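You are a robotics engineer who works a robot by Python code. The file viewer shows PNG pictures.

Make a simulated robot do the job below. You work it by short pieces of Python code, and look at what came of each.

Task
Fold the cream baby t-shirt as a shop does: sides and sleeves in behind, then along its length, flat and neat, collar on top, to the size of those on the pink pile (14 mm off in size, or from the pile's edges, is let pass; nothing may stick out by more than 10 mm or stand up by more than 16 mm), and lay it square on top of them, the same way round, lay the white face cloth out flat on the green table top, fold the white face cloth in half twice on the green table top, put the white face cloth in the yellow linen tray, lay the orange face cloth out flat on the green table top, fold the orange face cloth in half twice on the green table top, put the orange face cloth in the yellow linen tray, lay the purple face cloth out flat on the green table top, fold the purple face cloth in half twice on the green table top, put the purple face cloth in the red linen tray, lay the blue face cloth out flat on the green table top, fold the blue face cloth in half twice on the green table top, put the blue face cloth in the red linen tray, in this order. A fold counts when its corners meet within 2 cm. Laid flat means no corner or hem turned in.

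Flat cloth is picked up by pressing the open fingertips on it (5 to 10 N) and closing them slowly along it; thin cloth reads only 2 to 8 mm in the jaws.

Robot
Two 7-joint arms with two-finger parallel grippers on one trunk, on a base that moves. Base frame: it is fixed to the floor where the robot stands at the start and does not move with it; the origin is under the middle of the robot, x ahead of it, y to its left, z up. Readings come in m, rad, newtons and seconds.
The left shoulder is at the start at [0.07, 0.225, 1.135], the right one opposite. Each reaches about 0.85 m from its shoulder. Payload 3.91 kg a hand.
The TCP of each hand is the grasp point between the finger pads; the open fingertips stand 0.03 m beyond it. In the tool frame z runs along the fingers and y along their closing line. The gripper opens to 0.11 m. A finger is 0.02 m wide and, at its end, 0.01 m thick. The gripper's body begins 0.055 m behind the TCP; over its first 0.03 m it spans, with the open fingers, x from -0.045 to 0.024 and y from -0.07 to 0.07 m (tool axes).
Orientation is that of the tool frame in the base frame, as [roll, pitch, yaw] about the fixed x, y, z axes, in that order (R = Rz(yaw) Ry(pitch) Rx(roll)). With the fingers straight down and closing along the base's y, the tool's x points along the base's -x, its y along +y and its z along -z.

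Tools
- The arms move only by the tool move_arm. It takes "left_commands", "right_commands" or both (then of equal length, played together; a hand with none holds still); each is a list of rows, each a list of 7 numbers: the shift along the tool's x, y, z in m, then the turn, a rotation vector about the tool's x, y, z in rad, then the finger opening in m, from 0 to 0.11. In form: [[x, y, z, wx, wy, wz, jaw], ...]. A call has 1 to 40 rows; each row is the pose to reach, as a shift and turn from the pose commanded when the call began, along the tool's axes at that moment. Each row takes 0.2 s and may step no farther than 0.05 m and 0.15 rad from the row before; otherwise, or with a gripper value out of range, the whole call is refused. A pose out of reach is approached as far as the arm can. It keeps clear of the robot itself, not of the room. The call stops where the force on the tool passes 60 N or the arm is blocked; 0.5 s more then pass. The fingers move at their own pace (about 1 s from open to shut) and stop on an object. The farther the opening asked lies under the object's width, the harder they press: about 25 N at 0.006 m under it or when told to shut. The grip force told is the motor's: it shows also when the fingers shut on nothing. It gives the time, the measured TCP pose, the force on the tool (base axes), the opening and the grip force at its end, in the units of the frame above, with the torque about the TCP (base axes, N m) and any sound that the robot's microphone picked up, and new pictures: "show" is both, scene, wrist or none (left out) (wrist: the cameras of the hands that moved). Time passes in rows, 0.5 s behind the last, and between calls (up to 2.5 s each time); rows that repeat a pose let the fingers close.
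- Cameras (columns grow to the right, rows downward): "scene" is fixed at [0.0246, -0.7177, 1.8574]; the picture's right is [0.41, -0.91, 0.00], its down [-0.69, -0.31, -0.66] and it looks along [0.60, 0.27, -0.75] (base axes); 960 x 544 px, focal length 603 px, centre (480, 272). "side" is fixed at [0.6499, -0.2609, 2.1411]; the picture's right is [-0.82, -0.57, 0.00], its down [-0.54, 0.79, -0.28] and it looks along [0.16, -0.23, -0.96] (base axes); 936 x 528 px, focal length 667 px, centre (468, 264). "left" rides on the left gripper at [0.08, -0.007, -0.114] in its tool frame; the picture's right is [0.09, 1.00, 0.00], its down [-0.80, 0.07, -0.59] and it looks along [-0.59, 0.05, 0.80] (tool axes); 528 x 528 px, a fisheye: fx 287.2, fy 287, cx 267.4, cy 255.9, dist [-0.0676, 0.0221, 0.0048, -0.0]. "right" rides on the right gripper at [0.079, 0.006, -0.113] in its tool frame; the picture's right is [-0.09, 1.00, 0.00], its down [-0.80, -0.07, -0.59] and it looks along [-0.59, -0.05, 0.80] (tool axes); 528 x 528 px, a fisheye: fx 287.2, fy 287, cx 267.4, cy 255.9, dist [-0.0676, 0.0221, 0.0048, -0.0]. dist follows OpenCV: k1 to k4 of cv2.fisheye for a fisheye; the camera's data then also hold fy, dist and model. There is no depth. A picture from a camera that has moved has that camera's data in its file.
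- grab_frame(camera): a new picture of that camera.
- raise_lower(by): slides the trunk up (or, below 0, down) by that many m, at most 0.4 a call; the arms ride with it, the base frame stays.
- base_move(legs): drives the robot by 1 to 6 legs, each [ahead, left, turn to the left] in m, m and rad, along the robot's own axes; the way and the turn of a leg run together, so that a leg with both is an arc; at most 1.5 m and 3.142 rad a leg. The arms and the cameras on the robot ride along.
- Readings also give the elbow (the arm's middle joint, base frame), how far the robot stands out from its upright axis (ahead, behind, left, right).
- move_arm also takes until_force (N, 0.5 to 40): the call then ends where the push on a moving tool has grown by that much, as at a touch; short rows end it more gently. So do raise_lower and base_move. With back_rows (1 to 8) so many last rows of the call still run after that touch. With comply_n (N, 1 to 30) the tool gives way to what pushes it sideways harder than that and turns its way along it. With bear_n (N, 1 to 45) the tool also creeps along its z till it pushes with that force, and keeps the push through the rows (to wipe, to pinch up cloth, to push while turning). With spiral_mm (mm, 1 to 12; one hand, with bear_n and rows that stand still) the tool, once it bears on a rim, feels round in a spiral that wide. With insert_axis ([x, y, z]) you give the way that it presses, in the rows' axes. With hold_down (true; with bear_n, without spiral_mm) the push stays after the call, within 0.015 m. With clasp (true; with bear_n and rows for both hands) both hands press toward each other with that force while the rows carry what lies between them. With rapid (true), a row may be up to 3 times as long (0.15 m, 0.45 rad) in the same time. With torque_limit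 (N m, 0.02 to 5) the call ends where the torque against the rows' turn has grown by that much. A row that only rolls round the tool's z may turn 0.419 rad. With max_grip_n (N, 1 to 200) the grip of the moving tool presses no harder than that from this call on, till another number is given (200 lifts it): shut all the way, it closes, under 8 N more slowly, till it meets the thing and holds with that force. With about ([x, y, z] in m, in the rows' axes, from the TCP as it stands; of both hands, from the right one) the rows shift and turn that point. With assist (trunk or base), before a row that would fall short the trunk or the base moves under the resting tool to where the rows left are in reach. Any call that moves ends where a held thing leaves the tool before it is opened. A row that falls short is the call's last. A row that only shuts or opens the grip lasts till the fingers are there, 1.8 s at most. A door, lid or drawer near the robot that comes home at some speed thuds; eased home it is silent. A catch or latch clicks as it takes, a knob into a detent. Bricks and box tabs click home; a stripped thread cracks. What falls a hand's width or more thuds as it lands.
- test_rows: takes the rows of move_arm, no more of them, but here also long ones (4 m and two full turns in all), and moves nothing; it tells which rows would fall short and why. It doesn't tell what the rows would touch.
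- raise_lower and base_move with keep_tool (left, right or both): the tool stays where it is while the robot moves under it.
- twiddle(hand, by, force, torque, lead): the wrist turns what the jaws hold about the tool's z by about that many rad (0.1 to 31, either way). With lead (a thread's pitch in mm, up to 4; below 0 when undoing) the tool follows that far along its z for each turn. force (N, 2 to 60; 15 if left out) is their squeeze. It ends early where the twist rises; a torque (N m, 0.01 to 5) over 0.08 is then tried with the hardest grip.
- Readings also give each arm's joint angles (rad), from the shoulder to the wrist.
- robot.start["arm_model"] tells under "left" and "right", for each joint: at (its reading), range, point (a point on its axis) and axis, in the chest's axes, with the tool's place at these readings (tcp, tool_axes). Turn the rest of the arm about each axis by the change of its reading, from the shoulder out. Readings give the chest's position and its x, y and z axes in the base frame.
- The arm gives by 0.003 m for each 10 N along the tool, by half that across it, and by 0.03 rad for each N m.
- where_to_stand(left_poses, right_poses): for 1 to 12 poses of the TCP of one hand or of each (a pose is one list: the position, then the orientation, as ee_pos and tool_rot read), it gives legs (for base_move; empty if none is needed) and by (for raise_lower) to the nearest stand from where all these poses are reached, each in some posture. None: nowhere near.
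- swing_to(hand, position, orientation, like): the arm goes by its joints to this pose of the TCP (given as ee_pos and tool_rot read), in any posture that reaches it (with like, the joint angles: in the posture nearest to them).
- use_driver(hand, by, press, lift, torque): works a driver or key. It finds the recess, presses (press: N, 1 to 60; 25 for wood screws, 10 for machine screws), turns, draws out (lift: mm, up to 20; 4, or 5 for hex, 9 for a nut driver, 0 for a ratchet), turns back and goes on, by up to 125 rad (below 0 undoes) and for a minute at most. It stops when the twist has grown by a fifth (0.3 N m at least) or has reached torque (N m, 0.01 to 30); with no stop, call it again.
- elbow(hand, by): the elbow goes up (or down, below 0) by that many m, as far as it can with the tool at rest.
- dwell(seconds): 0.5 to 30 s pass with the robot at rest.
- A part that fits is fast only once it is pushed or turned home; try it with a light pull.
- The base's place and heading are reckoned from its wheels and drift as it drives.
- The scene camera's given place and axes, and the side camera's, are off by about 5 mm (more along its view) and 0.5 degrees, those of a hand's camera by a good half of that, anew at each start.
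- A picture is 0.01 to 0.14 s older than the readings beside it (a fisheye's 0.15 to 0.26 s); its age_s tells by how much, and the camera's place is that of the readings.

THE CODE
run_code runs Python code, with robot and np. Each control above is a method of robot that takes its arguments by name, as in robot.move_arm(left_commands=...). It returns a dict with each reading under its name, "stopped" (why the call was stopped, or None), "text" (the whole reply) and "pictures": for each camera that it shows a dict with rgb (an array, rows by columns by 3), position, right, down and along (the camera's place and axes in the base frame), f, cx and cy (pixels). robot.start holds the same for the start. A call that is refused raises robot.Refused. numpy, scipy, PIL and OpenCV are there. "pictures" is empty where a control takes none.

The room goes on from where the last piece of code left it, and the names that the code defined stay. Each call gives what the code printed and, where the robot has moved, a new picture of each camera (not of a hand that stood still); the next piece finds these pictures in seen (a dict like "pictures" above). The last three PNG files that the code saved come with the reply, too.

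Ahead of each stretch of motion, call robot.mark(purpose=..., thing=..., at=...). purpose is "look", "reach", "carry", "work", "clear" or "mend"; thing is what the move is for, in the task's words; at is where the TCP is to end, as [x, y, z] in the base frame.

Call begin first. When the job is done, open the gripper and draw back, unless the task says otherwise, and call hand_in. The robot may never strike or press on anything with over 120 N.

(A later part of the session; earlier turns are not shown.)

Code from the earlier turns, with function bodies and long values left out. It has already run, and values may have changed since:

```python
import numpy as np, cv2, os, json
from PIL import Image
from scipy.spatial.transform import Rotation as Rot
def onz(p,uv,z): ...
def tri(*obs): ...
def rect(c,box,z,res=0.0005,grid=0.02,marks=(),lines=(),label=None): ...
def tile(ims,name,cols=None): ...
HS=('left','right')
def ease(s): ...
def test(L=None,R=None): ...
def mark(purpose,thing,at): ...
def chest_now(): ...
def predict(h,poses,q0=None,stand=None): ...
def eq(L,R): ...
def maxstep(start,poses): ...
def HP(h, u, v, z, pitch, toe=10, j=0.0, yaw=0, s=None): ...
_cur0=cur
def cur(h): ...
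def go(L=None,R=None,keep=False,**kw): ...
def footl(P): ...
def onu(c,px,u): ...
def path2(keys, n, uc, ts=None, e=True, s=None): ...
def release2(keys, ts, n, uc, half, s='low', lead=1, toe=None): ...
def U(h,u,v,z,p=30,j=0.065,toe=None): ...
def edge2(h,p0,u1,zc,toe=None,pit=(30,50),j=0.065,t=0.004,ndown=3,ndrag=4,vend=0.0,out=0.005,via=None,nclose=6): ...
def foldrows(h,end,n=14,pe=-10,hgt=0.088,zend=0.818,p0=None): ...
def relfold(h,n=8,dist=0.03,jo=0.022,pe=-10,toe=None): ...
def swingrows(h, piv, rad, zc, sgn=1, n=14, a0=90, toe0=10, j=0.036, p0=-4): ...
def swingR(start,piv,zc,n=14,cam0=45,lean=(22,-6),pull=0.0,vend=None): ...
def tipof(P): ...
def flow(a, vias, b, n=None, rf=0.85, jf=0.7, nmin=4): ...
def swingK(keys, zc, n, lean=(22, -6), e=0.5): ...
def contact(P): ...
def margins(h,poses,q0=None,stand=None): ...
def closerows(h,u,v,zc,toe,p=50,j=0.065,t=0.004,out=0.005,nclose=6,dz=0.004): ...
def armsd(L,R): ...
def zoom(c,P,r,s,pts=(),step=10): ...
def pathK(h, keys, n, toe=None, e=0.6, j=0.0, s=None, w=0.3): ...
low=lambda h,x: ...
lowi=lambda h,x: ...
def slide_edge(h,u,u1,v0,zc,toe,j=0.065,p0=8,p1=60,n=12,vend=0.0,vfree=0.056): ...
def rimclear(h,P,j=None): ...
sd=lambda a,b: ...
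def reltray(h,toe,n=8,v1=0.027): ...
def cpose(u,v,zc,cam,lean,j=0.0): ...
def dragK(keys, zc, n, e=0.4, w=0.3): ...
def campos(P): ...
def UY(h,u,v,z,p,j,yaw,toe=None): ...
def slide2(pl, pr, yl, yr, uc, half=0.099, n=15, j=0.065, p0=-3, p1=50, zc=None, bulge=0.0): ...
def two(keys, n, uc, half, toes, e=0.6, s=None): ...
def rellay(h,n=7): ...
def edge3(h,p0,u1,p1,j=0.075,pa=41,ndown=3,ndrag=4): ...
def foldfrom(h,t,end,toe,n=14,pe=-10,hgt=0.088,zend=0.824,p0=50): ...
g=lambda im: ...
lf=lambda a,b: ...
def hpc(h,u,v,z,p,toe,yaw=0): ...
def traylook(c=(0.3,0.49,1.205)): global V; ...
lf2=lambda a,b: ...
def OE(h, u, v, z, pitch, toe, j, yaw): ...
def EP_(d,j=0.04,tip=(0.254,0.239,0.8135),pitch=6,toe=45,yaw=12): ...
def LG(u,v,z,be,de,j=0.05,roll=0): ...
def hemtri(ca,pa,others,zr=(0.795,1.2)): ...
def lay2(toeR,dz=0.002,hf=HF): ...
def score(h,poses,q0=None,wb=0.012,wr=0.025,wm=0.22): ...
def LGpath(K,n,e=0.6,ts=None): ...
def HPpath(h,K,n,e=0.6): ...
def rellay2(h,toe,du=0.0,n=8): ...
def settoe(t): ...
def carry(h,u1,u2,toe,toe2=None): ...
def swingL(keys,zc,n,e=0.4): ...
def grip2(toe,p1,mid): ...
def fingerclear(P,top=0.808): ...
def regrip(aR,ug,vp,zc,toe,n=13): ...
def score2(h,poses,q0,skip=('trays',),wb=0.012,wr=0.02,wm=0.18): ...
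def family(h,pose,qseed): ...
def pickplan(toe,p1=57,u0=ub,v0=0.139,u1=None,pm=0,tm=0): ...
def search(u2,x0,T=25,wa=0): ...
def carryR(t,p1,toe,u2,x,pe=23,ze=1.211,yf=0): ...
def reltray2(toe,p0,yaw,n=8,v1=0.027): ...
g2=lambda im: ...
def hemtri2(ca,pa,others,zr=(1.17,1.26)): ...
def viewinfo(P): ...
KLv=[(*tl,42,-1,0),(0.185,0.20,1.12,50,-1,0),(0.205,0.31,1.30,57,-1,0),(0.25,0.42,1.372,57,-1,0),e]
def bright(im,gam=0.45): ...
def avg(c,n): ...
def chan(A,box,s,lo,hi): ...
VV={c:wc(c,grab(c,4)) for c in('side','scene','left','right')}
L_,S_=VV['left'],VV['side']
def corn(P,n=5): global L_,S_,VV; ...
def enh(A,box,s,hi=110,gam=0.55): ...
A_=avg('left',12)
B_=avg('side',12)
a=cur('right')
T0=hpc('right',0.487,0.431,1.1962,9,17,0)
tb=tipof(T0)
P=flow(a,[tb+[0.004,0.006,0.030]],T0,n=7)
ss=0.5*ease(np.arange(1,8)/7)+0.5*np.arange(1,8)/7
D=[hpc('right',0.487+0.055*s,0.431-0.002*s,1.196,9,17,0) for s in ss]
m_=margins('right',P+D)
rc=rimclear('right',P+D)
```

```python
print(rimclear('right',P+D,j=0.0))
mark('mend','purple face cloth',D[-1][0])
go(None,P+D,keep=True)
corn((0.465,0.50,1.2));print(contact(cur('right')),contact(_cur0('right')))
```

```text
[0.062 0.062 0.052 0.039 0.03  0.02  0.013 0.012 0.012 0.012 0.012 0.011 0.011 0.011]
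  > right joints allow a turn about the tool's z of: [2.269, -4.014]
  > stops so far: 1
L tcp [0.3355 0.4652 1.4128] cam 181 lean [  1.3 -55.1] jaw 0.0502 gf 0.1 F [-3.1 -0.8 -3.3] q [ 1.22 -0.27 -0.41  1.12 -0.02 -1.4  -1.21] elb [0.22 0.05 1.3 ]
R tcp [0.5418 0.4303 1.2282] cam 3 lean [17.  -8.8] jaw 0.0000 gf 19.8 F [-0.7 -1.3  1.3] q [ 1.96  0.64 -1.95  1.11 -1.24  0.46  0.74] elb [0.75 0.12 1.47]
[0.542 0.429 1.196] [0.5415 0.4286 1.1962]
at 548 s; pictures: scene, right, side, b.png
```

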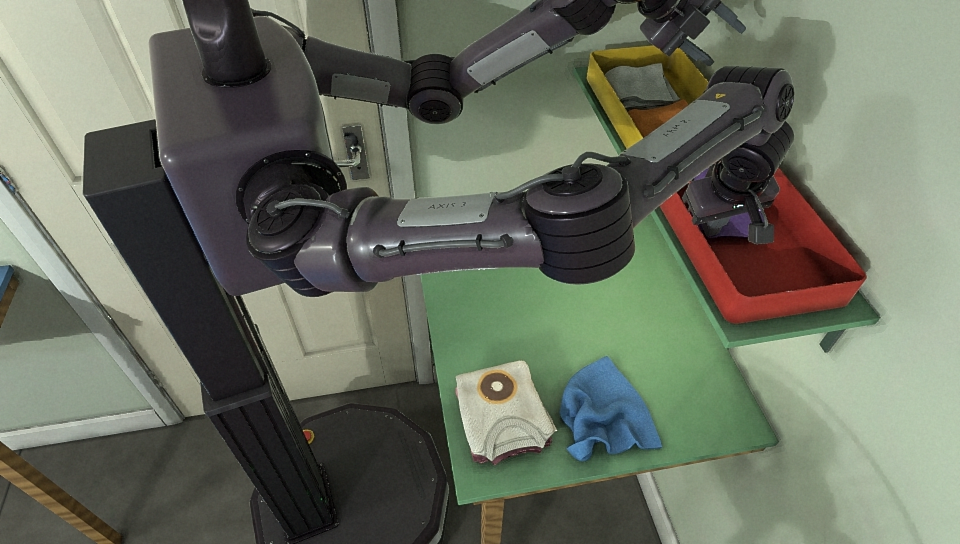

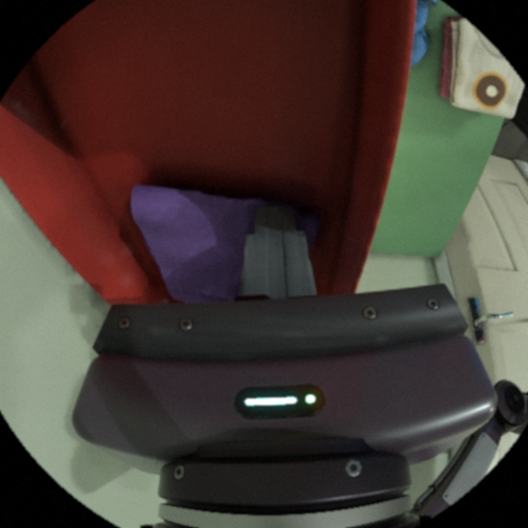

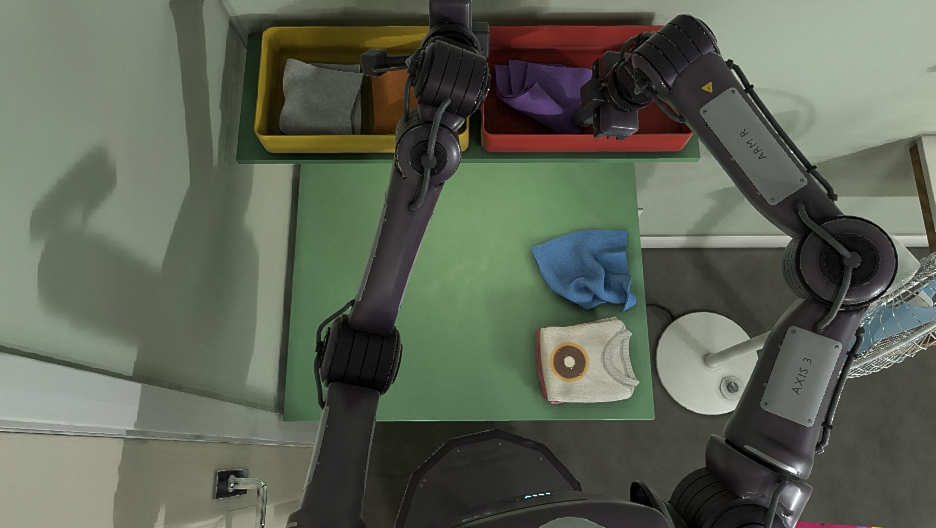

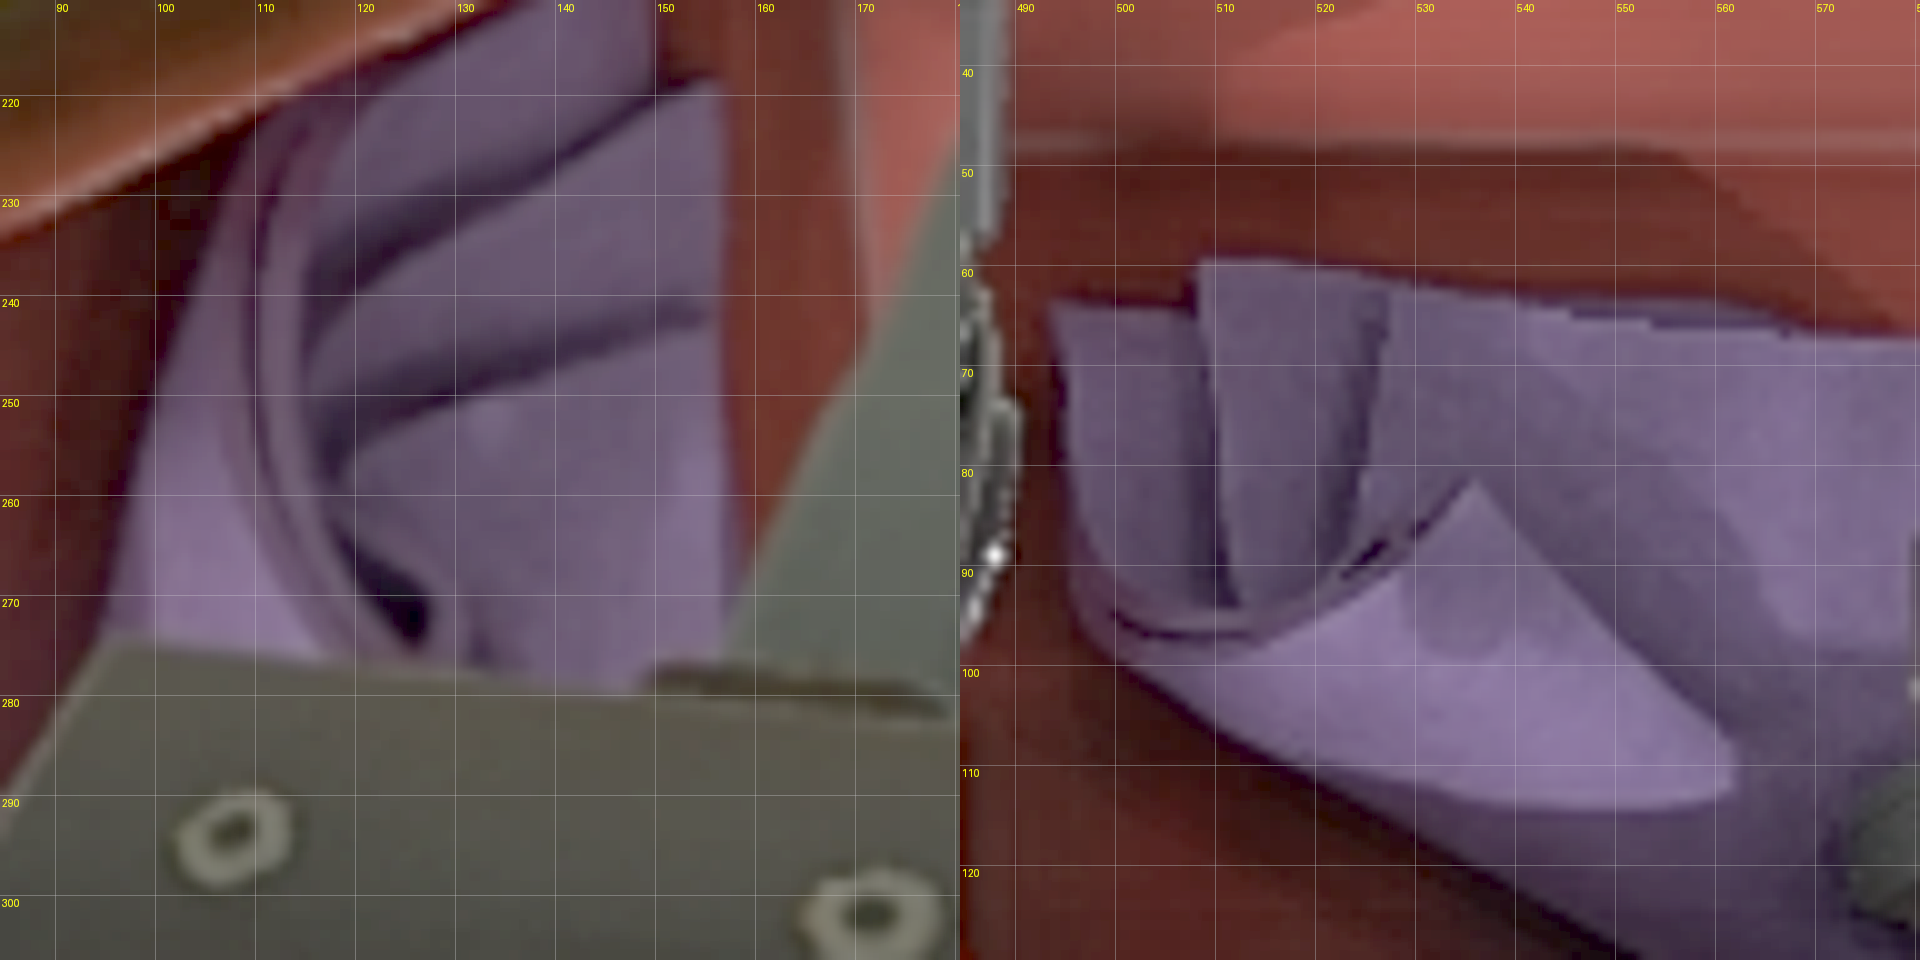

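```python
A_=avg('left',16);B_=avg('side',16);tile([enh(A_,(95,190,175,280),11,hi=90),enh(B_,(482,48,562,138),11,hi=100)],'c.png',2)
print(tri((L_,(156.8,218.5)),(S_,(508.4,59.3))),tri((L_,(156.3,243)),(S_,(527.5,61.5))),tri((L_,(150,218)),(S_,(507,64.5))))
Image.fromarray(VV['right']['rgb']).resize((1056,1056)).save('b.png')
```

```text
(array([0.426 , 0.5447, 1.1979]), [np.float64(0.0011636065605885252), np.float64(0.0011636065605884697)]) (array([0.4559, 0.5358, 1.2041]), [np.float64(0.00047972391953203855), np.float64(0.0004797239195320718)]) (array([0.4239, 0.5378, 1.1932]), [np.float64(0.0007636368788744524), np.float64(0.0007636368788743438)])
at 548 s; pictures: c.png, b.png
```

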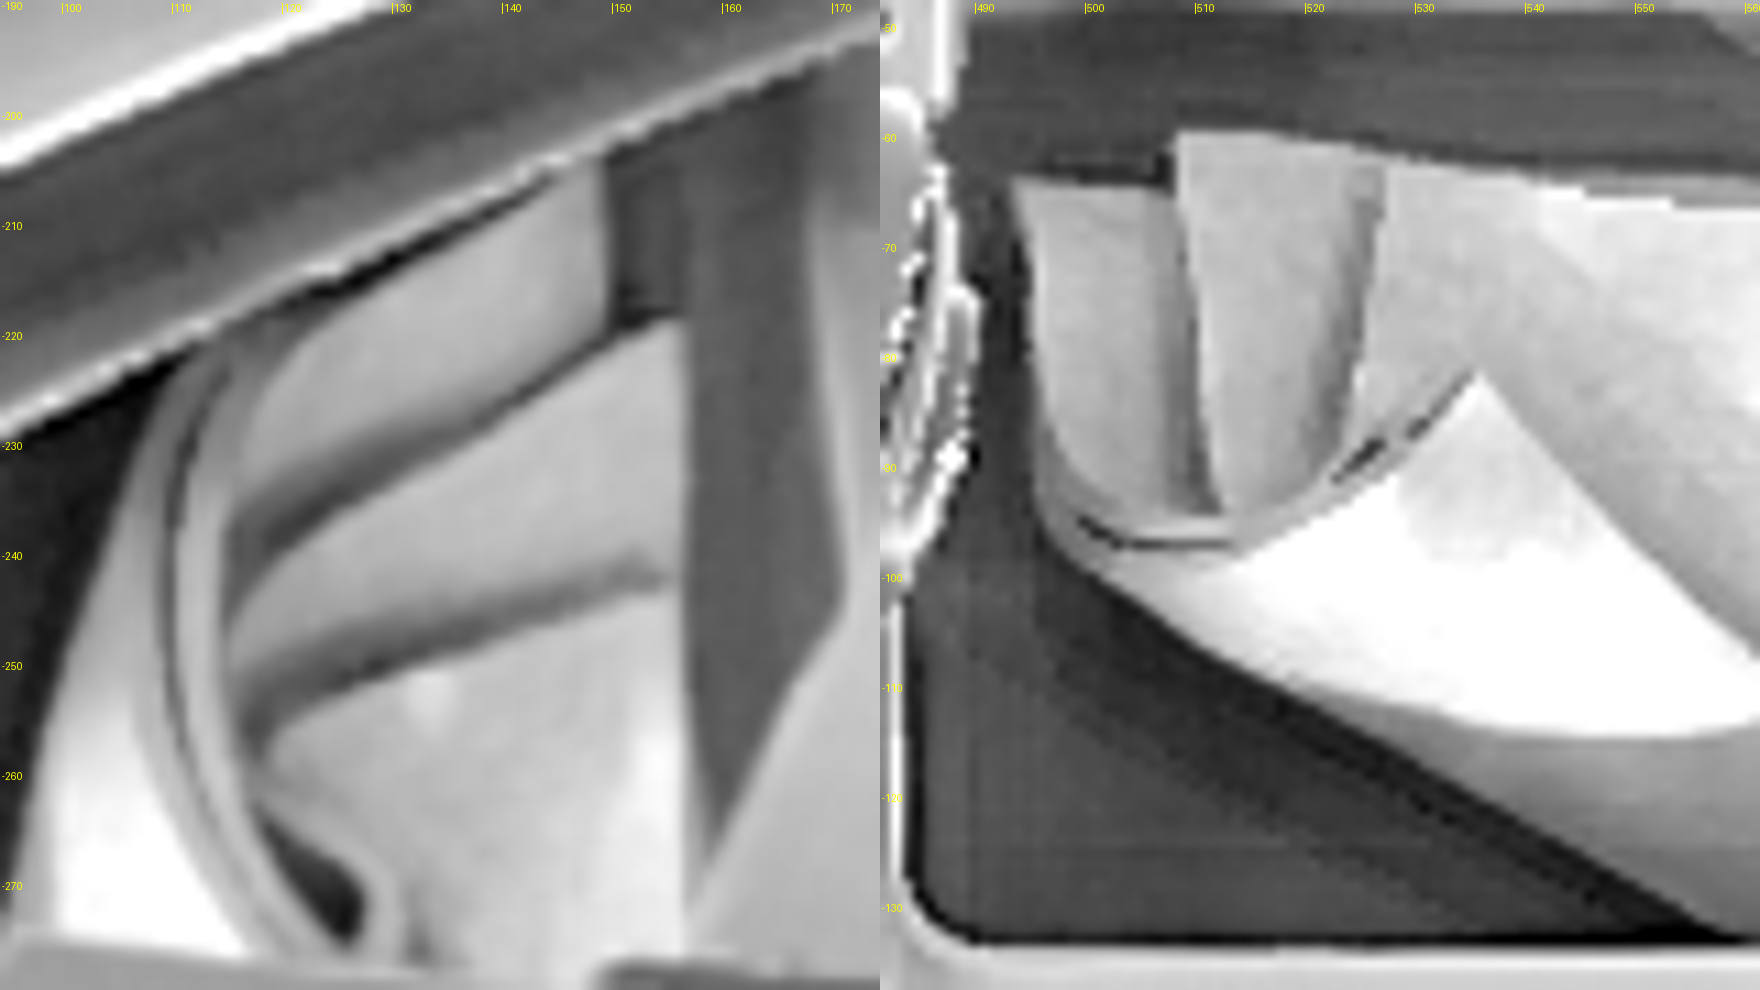

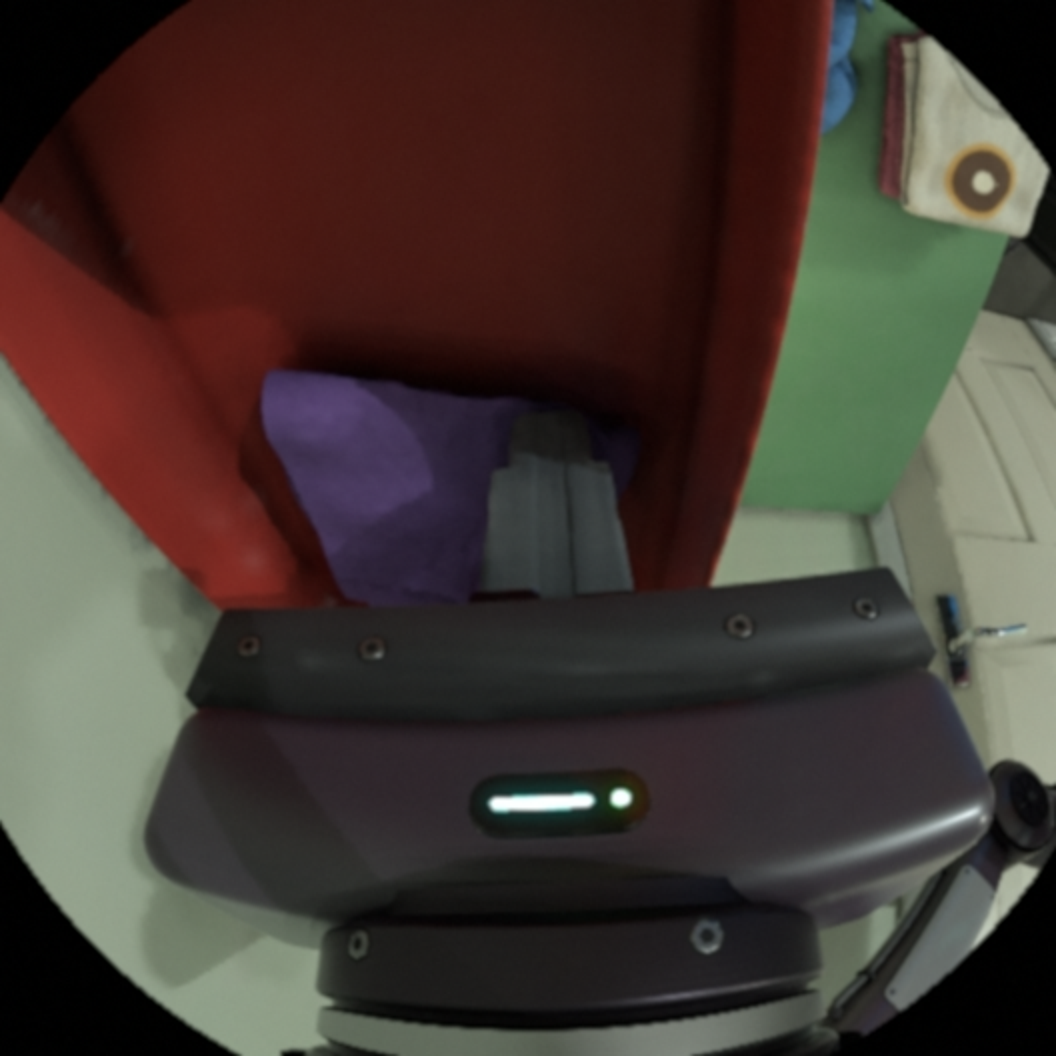

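```python
D=[hpc('right',0.542-0.032*s,0.429,1.196,9,17,0) for s in (0.12,0.36,0.64,0.88,1)]
mark('mend','purple face cloth',D[-1][0])
go(None,D,keep=True)
corn((0.45,0.49,1.2));print(contact(cur('right')),contact(_cur0('right')))
```

```text
> right joints allow a turn about the tool's z of: [2.269, -4.189]
  > stops so far: 1
L tcp [0.336  0.4649 1.4131] cam 181 lean [  1.3 -55.1] jaw 0.0502 gf 0.1 F [-2.4 -1.2 -4.1] q [ 1.22 -0.27 -0.41  1.12 -0.02 -1.4  -1.21] elb [0.22 0.05 1.3 ]
R tcp [0.5104 0.4299 1.2279] cam 3 lean [16.9 -8.8] jaw 0.0000 gf 19.8 F [ 2.8 -0.2  1.6] q [ 1.93  0.58 -1.92  1.1  -1.24  0.44  0.78] elb [0.73 0.13 1.47]
[0.51  0.429 1.196] [0.5101 0.4281 1.1959]
at 550 s; pictures: scene, right, side, b.png
```

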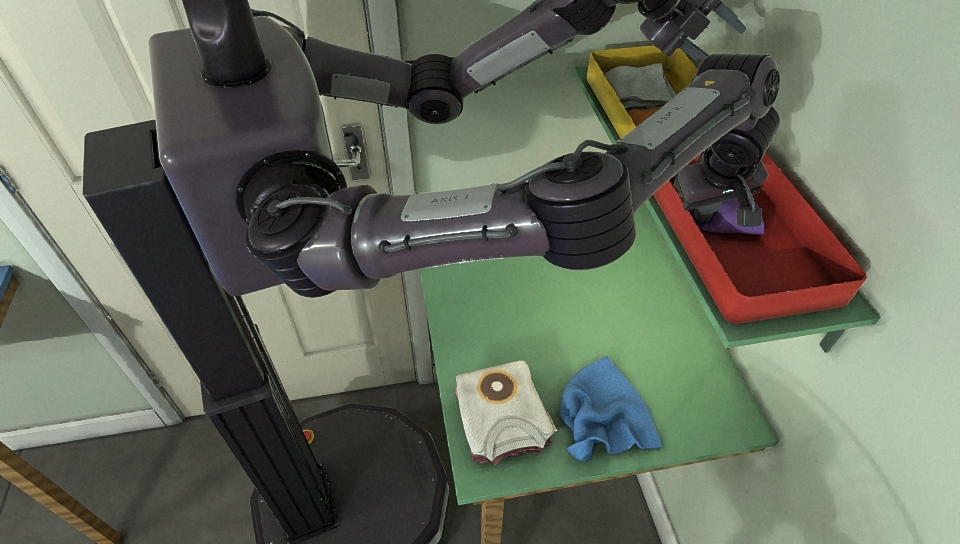

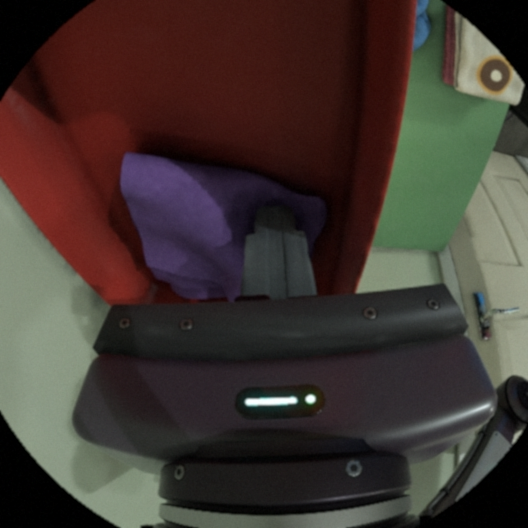

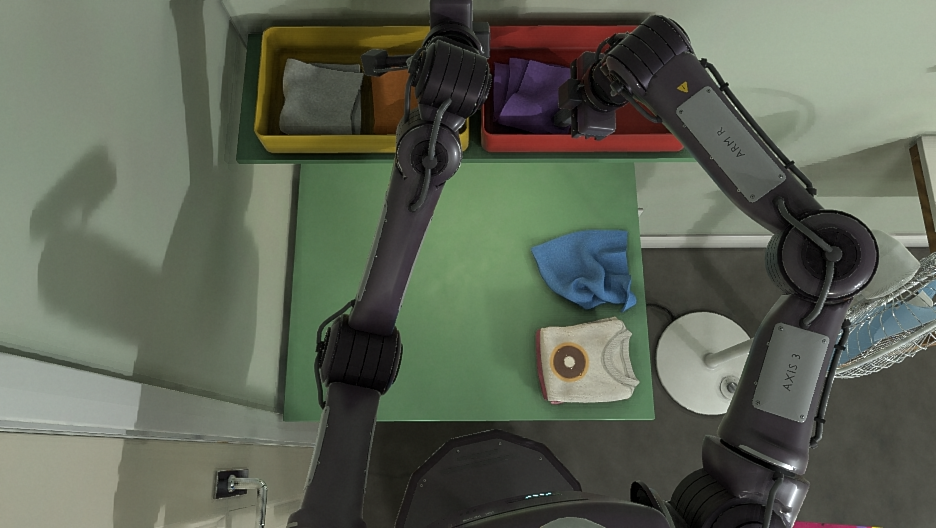

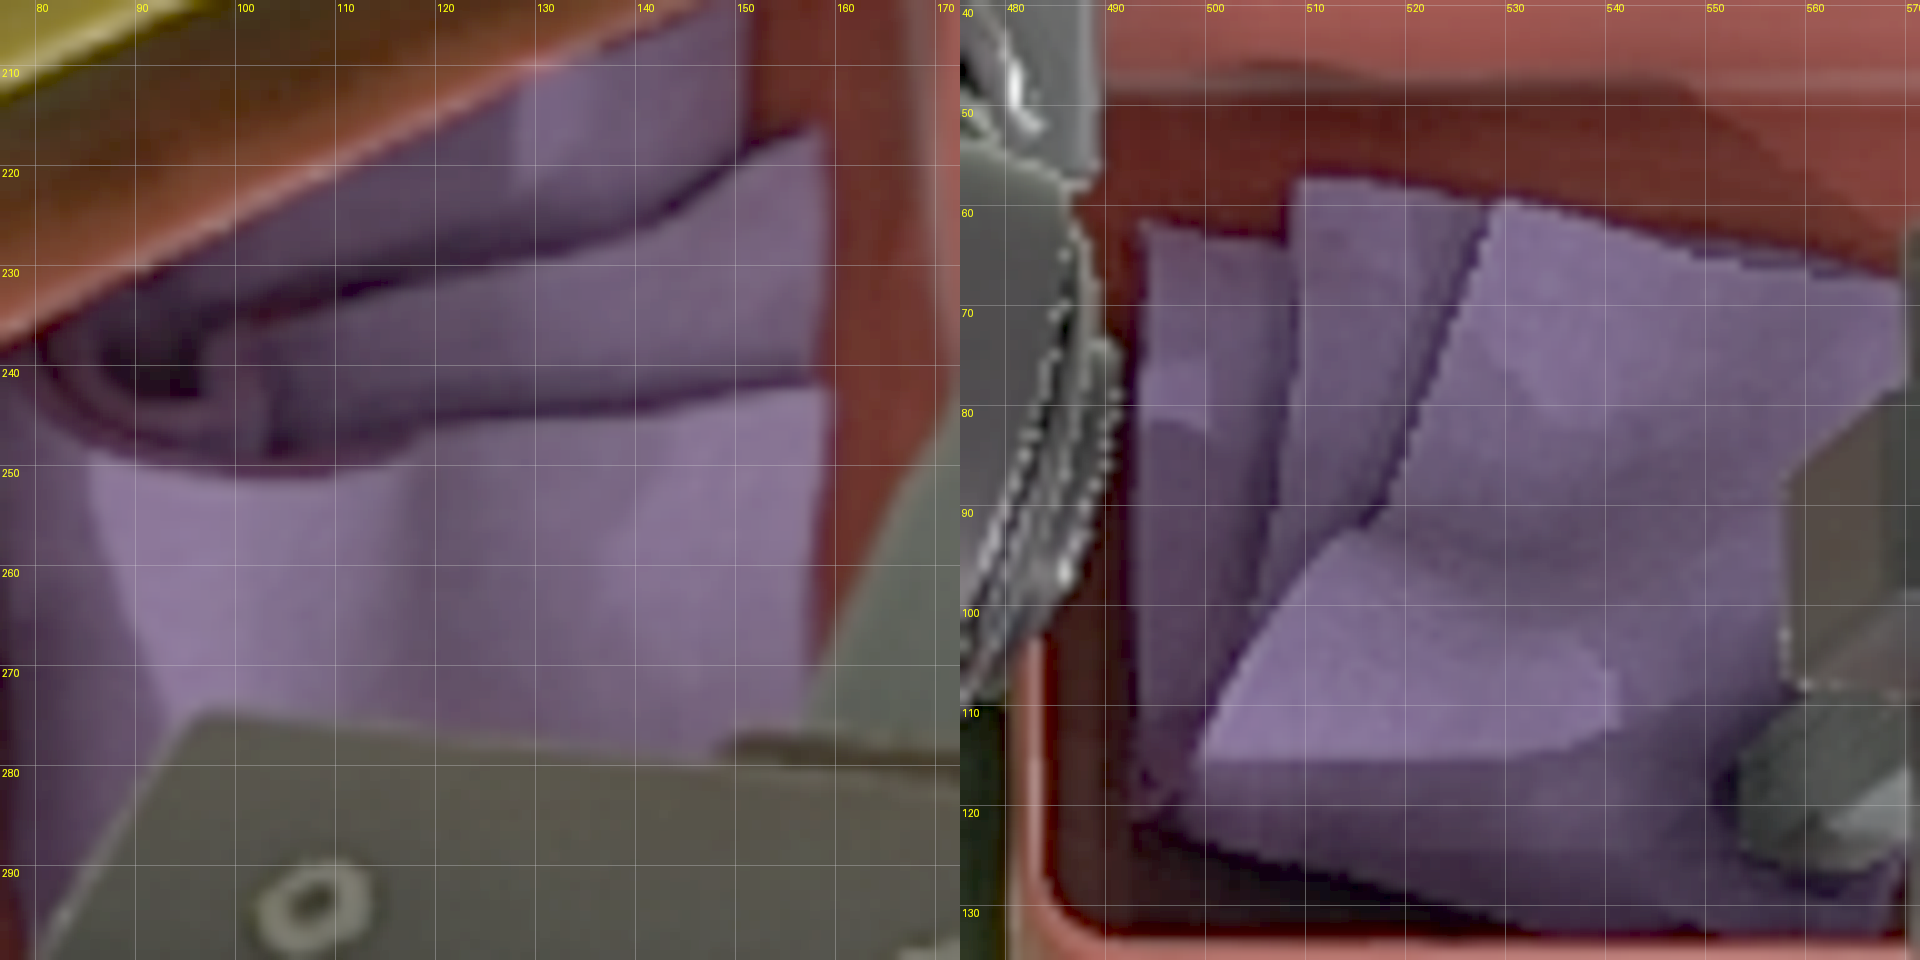

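```python
for nm,l,s in(('P3',(159,216.3),(509,57)),('P4',(159.3,242.5),(529.5,59.3))):print(nm,tri((L_,l),(S_,s))[0])
for s in((493.5,61.5),):print('P2',onz(S_,s,1.192))
for s,z in(((508,80),1.2),((506.5,92),1.2),((521,80),1.205),((517,90),1.205)):print(s,onz(S_,s,z))
a=cur('right');ta=tipof(a)
T0=hpc('right',0.4395,0.497,1.1915,19,17,0);tb=tipof(T0)
P=flow(a,[ta+[0.002,0.002,0.022],(ta+tb)/2+[0.006,0,0.046],tb+[0.001,0,0.026]],T0,n=10)
D=[hpc('right',0.4395-0.021*s,0.497-0.003*s,1.1913,19,17,0) for s in (0.15,0.45,0.8,1)]
print(maxstep(a,P+D),margins('right',P+D),rimclear('right',P+D,0),armsd([cur('left')]*14,P+D).min())
```

```text
P3 [0.4273 0.5511 1.194 ]
P4 [0.4594 0.5415 1.202 ]
P2 [0.4022 0.5431 1.192 ]
(508, 80) [0.4243 0.5045 1.2   ]
(506.5, 92) [0.4215 0.4831 1.2   ]
(521, 80) [0.4445 0.5014 1.205 ]
(517, 90) [0.4377 0.4836 1.205 ]
0.557947780935644 mar 0.22@1 j4 body 0.044@13 err 0.000 shelf 0.013 trays -0.020 q [ 1.82  0.25 -1.93  0.71 -1.09  0.4   0.77] [0.016 0.025 0.033 0.05  0.057 0.051 0.044 0.034 0.025 0.022 0.022 0.021 0.02  0.019] 0.043
at 550 s; pictures: none, as the robot has not moved
```

```python
T0=hpc('right',0.438,0.500,1.1915,19,17,0);tb=tipof(T0)
P=flow(a,[ta+[0.002,0.002,0.022],(ta+tb)/2+[0.006,0,0.048],tb+[0.0,0,0.028]],T0,n=10)
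D=[hpc('right',0.438-0.021*s,0.500-0.003*s,1.1913,19,17,0) for s in (0.15,0.45,0.8,1)]
print(maxstep(a,P+D),margins('right',P+D),armsd([cur('left')]*14,P+D).min())
mark('mend','purple face cloth',D[-1][0])
go(None,P+D,keep=True)
corn((0.44,0.50,1.2));print(contact(cur('right')),contact(_cur0('right')))
```

```text
0.592862999683299 mar 0.22@2 j4 body 0.042@6 err 0.000 shelf 0.013 trays -0.020 q [ 1.82  0.23 -1.94  0.67 -1.09  0.42  0.76] 0.04
  > right joints allow a turn about the tool's z of: [2.618, -4.189]
  > stops so far: 1
L tcp [0.3357 0.4653 1.4128] cam 181 lean [  1.3 -55.1] jaw 0.0502 gf 0.0 F [-2.5 -0.5 -3.8] q [ 1.22 -0.27 -0.41  1.12 -0.02 -1.4  -1.21] elb [0.22 0.05 1.3 ]
R tcp [0.4196 0.4957 1.225 ] cam 5 lean [ 16.7 -18.3] jaw 0.0000 gf 19.7 F [ 4.9 -0.2  4.1] q [ 1.84  0.24 -1.93  0.71 -1.1   0.39  0.76] elb [0.63 0.15 1.45]
[0.417  0.497  1.1913] [0.4194 0.4985 1.1929]
at 553 s; pictures: scene, right, side, b.png
```

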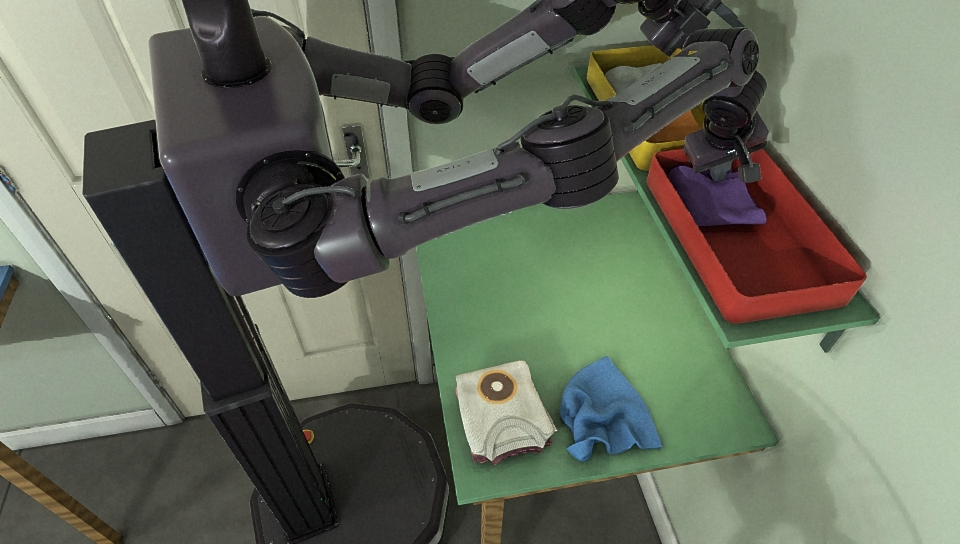

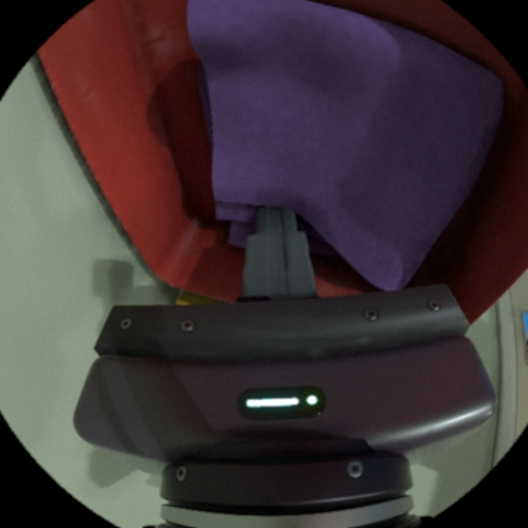

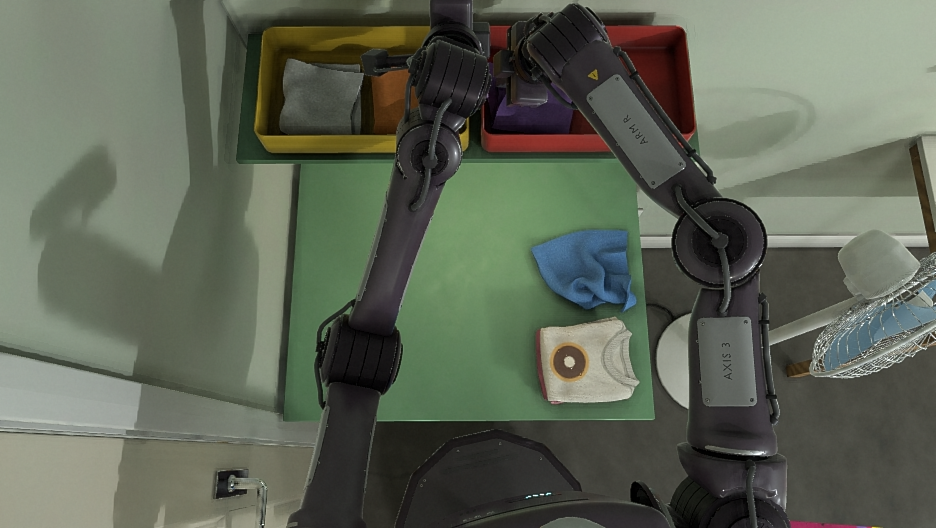

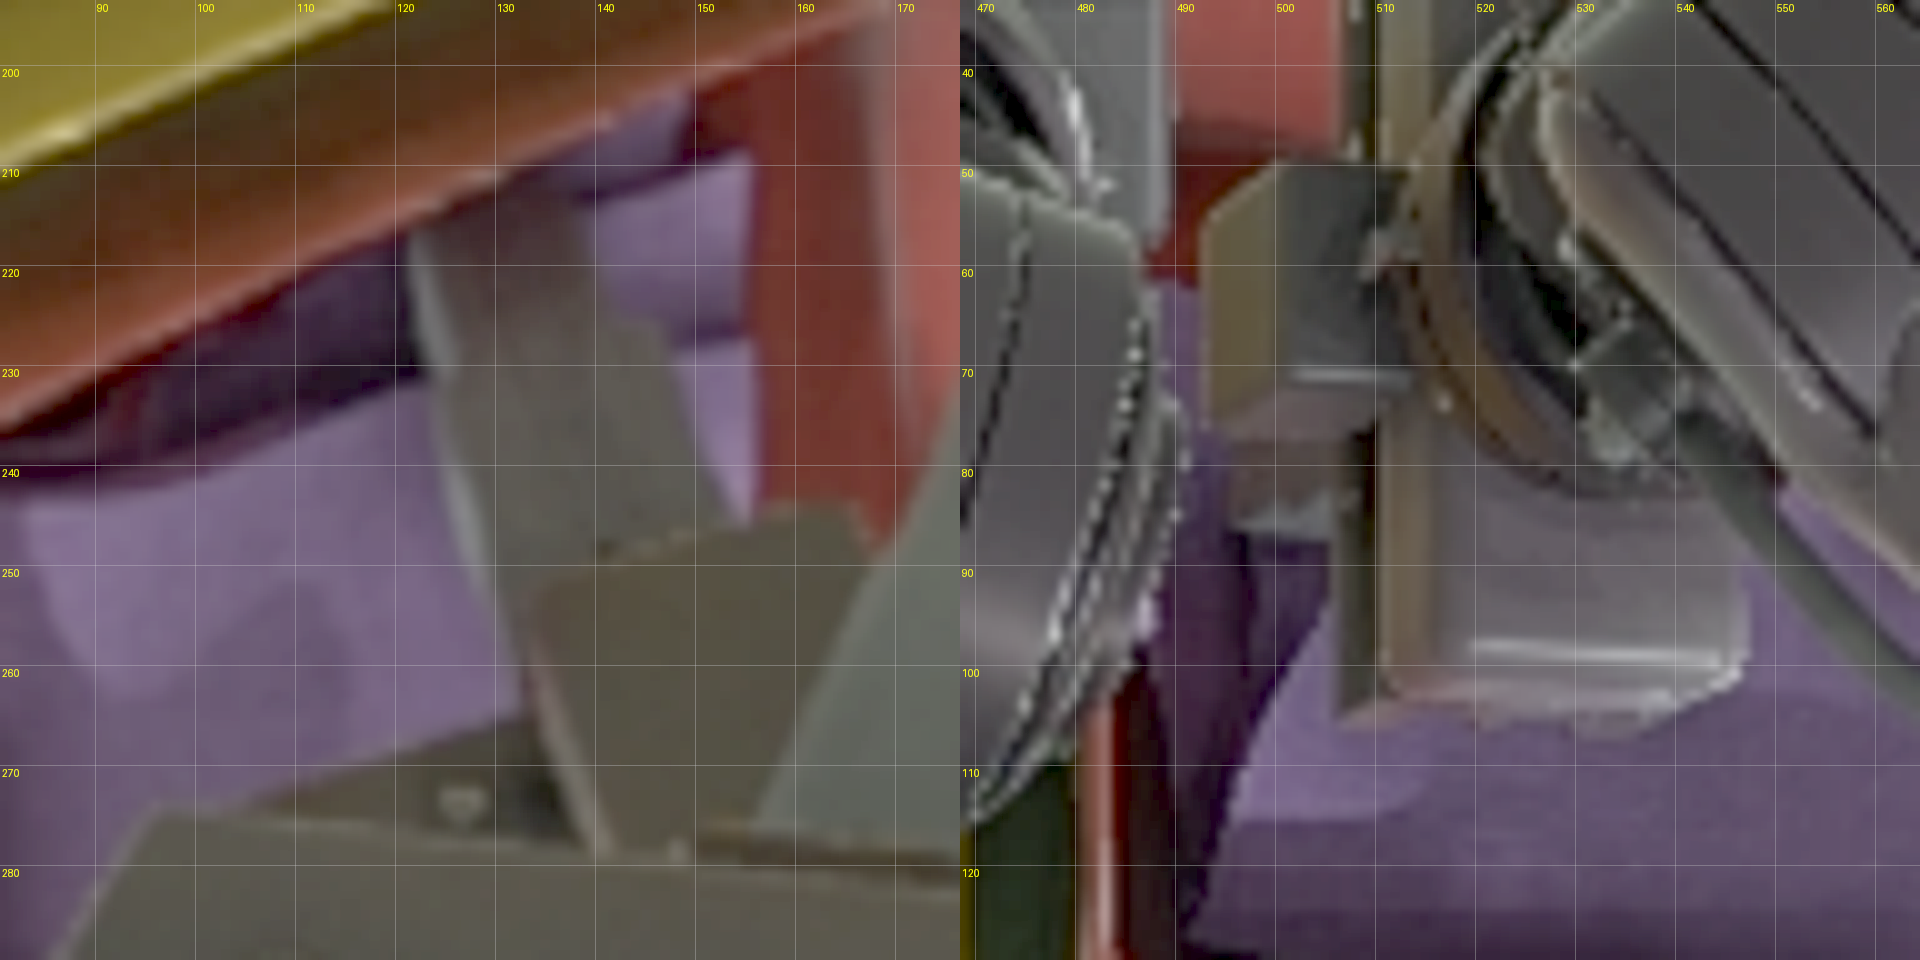

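```python
R_=VV['right']
bright(zoom(R_,(0.41,0.52,1.195),70,10),0.5).save('b.png')
print(tri((L_,(156,208.7)),(R_,(217,219))),tri((L_,(156,227.5)),(R_,(215,203))),[onz(R_,(229,243),z) for z in(1.19,1.195,1.2)],R_['position'])
```

```text
(array([0.4098, 0.5412, 1.2042]), [np.float64(0.0011329463525637624), np.float64(0.0011329463525638368)]) (array([0.4306, 0.534 , 1.211 ]), [np.float64(0.0007997987752903713), np.float64(0.0007997987752903035)]) [array([0.3693, 0.5463, 1.19  ]), array([0.3762, 0.5428, 1.195 ]), array([0.3832, 0.5393, 1.2   ])] [0.5278 0.4657 1.3043]
at 553 s; pictures: b.png
```

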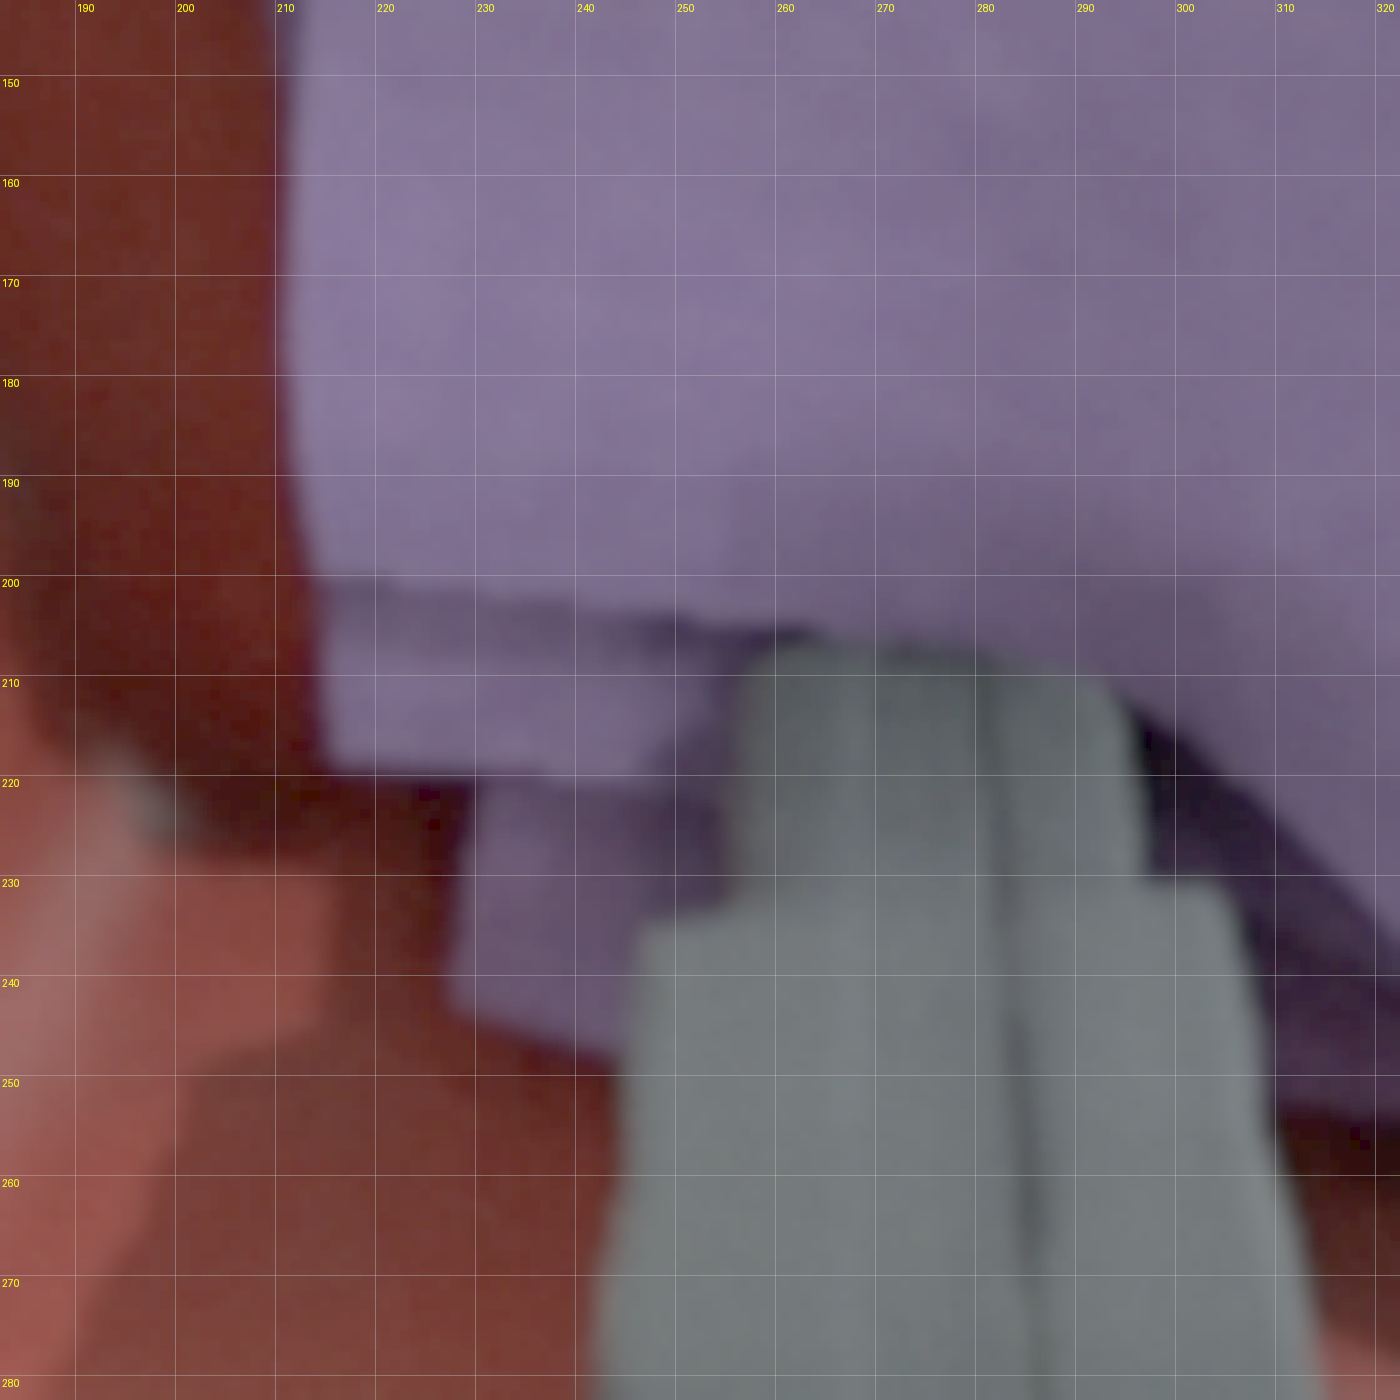

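```python
print(chest_now())
for h in HS:
    Q,P_,r_,e=predict(h,[cur(h)]);print(h,np.round(P_[0][::3],2).tolist())
```

```text
(array([ 0.4302, -0.2557,  1.3805]), array([[-0.2108, -0.9775,  0.    ],
       [ 0.9775, -0.2108,  0.    ],
       [ 0.    ,  0.    ,  1.    ]]))
left [[0.19, -0.24, 1.38], [0.21, -0.07, 1.33], [0.22, 0.05, 1.3], [0.27, 0.15, 1.39], [0.31, 0.26, 1.47], [0.34, 0.31, 1.52], [0.34, 0.38, 1.48], [0.35, 0.42, 1.49], [0.34, 0.43, 1.44]]
right [[0.63, -0.14, 1.38], [0.63, 0.03, 1.42], [0.62, 0.15, 1.45], [0.55, 0.27, 1.45], [0.47, 0.39, 1.46], [0.47, 0.44, 1.4], [0.45, 0.46, 1.32], [0.43, 0.43, 1.29], [0.43, 0.48, 1.26]]
at 553 s; pictures: none, as the robot has not moved
```

```python
print(KLv)
a=cur('right');ta=tipof(a)
for yaw,toe in((85,-20),(80,-15),(75,-18),(90,-25)):
    T0=HP('right',0.455,0.508,1.245,0,toe,0.046,yaw)
    P=flow(a,[ta+[-0.001,0,0.025],ta+[0.012,0.002,0.052]],T0,n=14,rf=1.0)
    # no turn till clear
    P=[(tipof(p)-Rm[:,2]*0.03,Rm,0.046*np.clip((i-3)/8,0,1)) for i,p in enumerate(P) for Rm in [Rot.from_rotvec(Rot.from_matrix(T0[1]@a[1].T).as_rotvec()*(lambda r:0.3*ease(r)+0.7*r)(np.clip((i-1)/12,0,1))).as_matrix()@a[1]]]
    Dn=[HP('right',0.455,0.508,z,0,toe,0.046,yaw) for z in(1.225,1.205,1.195)]
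    print(yaw,toe,round(maxstep(a,P),2),margins('right',P+Dn))
PL=pathK('left',[(0.332,0.492,1.395,55),(0.25,0.42,1.372,57),(0.205,0.31,1.30,57),(0.185,0.20,1.12,50),(0.152,0.088,0.992,42)],22,e=0.6,j=0.05)
print(maxstep(cur('left'),PL),margins('left',PL))
```

```text
[(np.float64(0.15199999999999997), np.float64(0.088), np.float64(0.992), 42, -1, 0), (0.185, 0.2, 1.12, 50, -1, 0), (0.205, 0.31, 1.3, 57, -1, 0), (0.25, 0.42, 1.372, 57, -1, 0), (0.332, 0.492, 1.395, 55, -1, 0)]
85 -20 1.04 mar 0.00@10 j2 body 0.025@11 err 0.003 back 0.043 shelf 0.013 trays -0.020 q [ 1.97  0.02 -2.56  0.72 -0.94  0.68 -0.4 ]
80 -15 0.97 mar 0.00@6 j2 body 0.022@14 err 0.028 back 0.040 shelf 0.012 trays -0.020 q [ 1.87 -0.06 -2.57  0.46 -1.1   0.82 -0.49]
75 -18 0.93 mar 0.00@7 j2 body 0.021@8 err 0.020 back 0.042 shelf 0.013 trays -0.020 q [ 1.81 -0.11 -2.57  0.34 -1.17  0.78 -0.48]
90 -25 1.1 mar 0.11@13 j2 body 0.029@7 err 0.000 shelf 0.012 trays -0.020 q [ 2.02  0.13 -2.45  0.91 -0.9   0.46 -0.44]
0.8398620542942908 mar 0.13@17 j3 body 0.021@0 err 0.000  q [-0.68  0.04  0.09  2.37 -0.36 -0.93 -1.41]
at 553 s; pictures: none, as the robot has not moved
```

```python
yaw,toe=90,-26
T0=HP('right',0.457,0.505,1.246,0,toe,0.046,yaw);n=17
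P=flow(a,[ta+[-0.001,0,0.025],ta+[0.012,0.002,0.052]],T0,n=n,rf=1.0)
P=[(tipof(p)-Rm[:,2]*0.03,Rm,0.046*np.clip((i-4)/9,0,1)) for i,p in enumerate(P) for Rm in [Rot.from_rotvec(Rot.from_matrix(T0[1]@a[1].T).as_rotvec()*(lambda r:0.3*ease(r)+0.7*r)(np.clip((i-2)/(n-3),0,1))).as_matrix()@a[1]]]
PL=pathK('left',[(0.332,0.492,1.395,55),(0.25,0.42,1.372,57),(0.205,0.31,1.30,57),(0.185,0.20,1.12,50),(0.152,0.088,0.992,42)],20,e=0.6,j=0.05)
L2,R2=eq(PL,P)
print(maxstep(a,P),maxstep(cur('left'),PL),margins('right',P),margins('left',PL),armsd(L2,R2).min(),[round(tipof(p)[2],3) for p in P])
t_=test(L2,R2);print(t_)
```

```text
0.9444906646127483 0.9211857044107941 mar 0.13@16 j2 body 0.030@8 err 0.000 shelf 0.016 trays -0.020 q [ 2.11  0.13 -2.44  0.92 -0.96  0.51 -0.47] mar 0.13@16 j3 body 0.021@0 err 0.000  q [-0.68  0.03  0.09  2.37 -0.36 -0.93 -1.42] 0.057 [np.float64(1.198), np.float64(1.202), np.float64(1.206), np.float64(1.212), np.float64(1.218), np.float64(1.224), np.float64(1.232), np.float64(1.241), np.float64(1.247), np.float64(1.248), np.float64(1.248), np.float64(1.248), np.float64(1.248), np.float64(1.247), np.float64(1.247), np.float64(1.246), np.float64(1.246)]
every row is in reach
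at 553 s; pictures: scene, side
```

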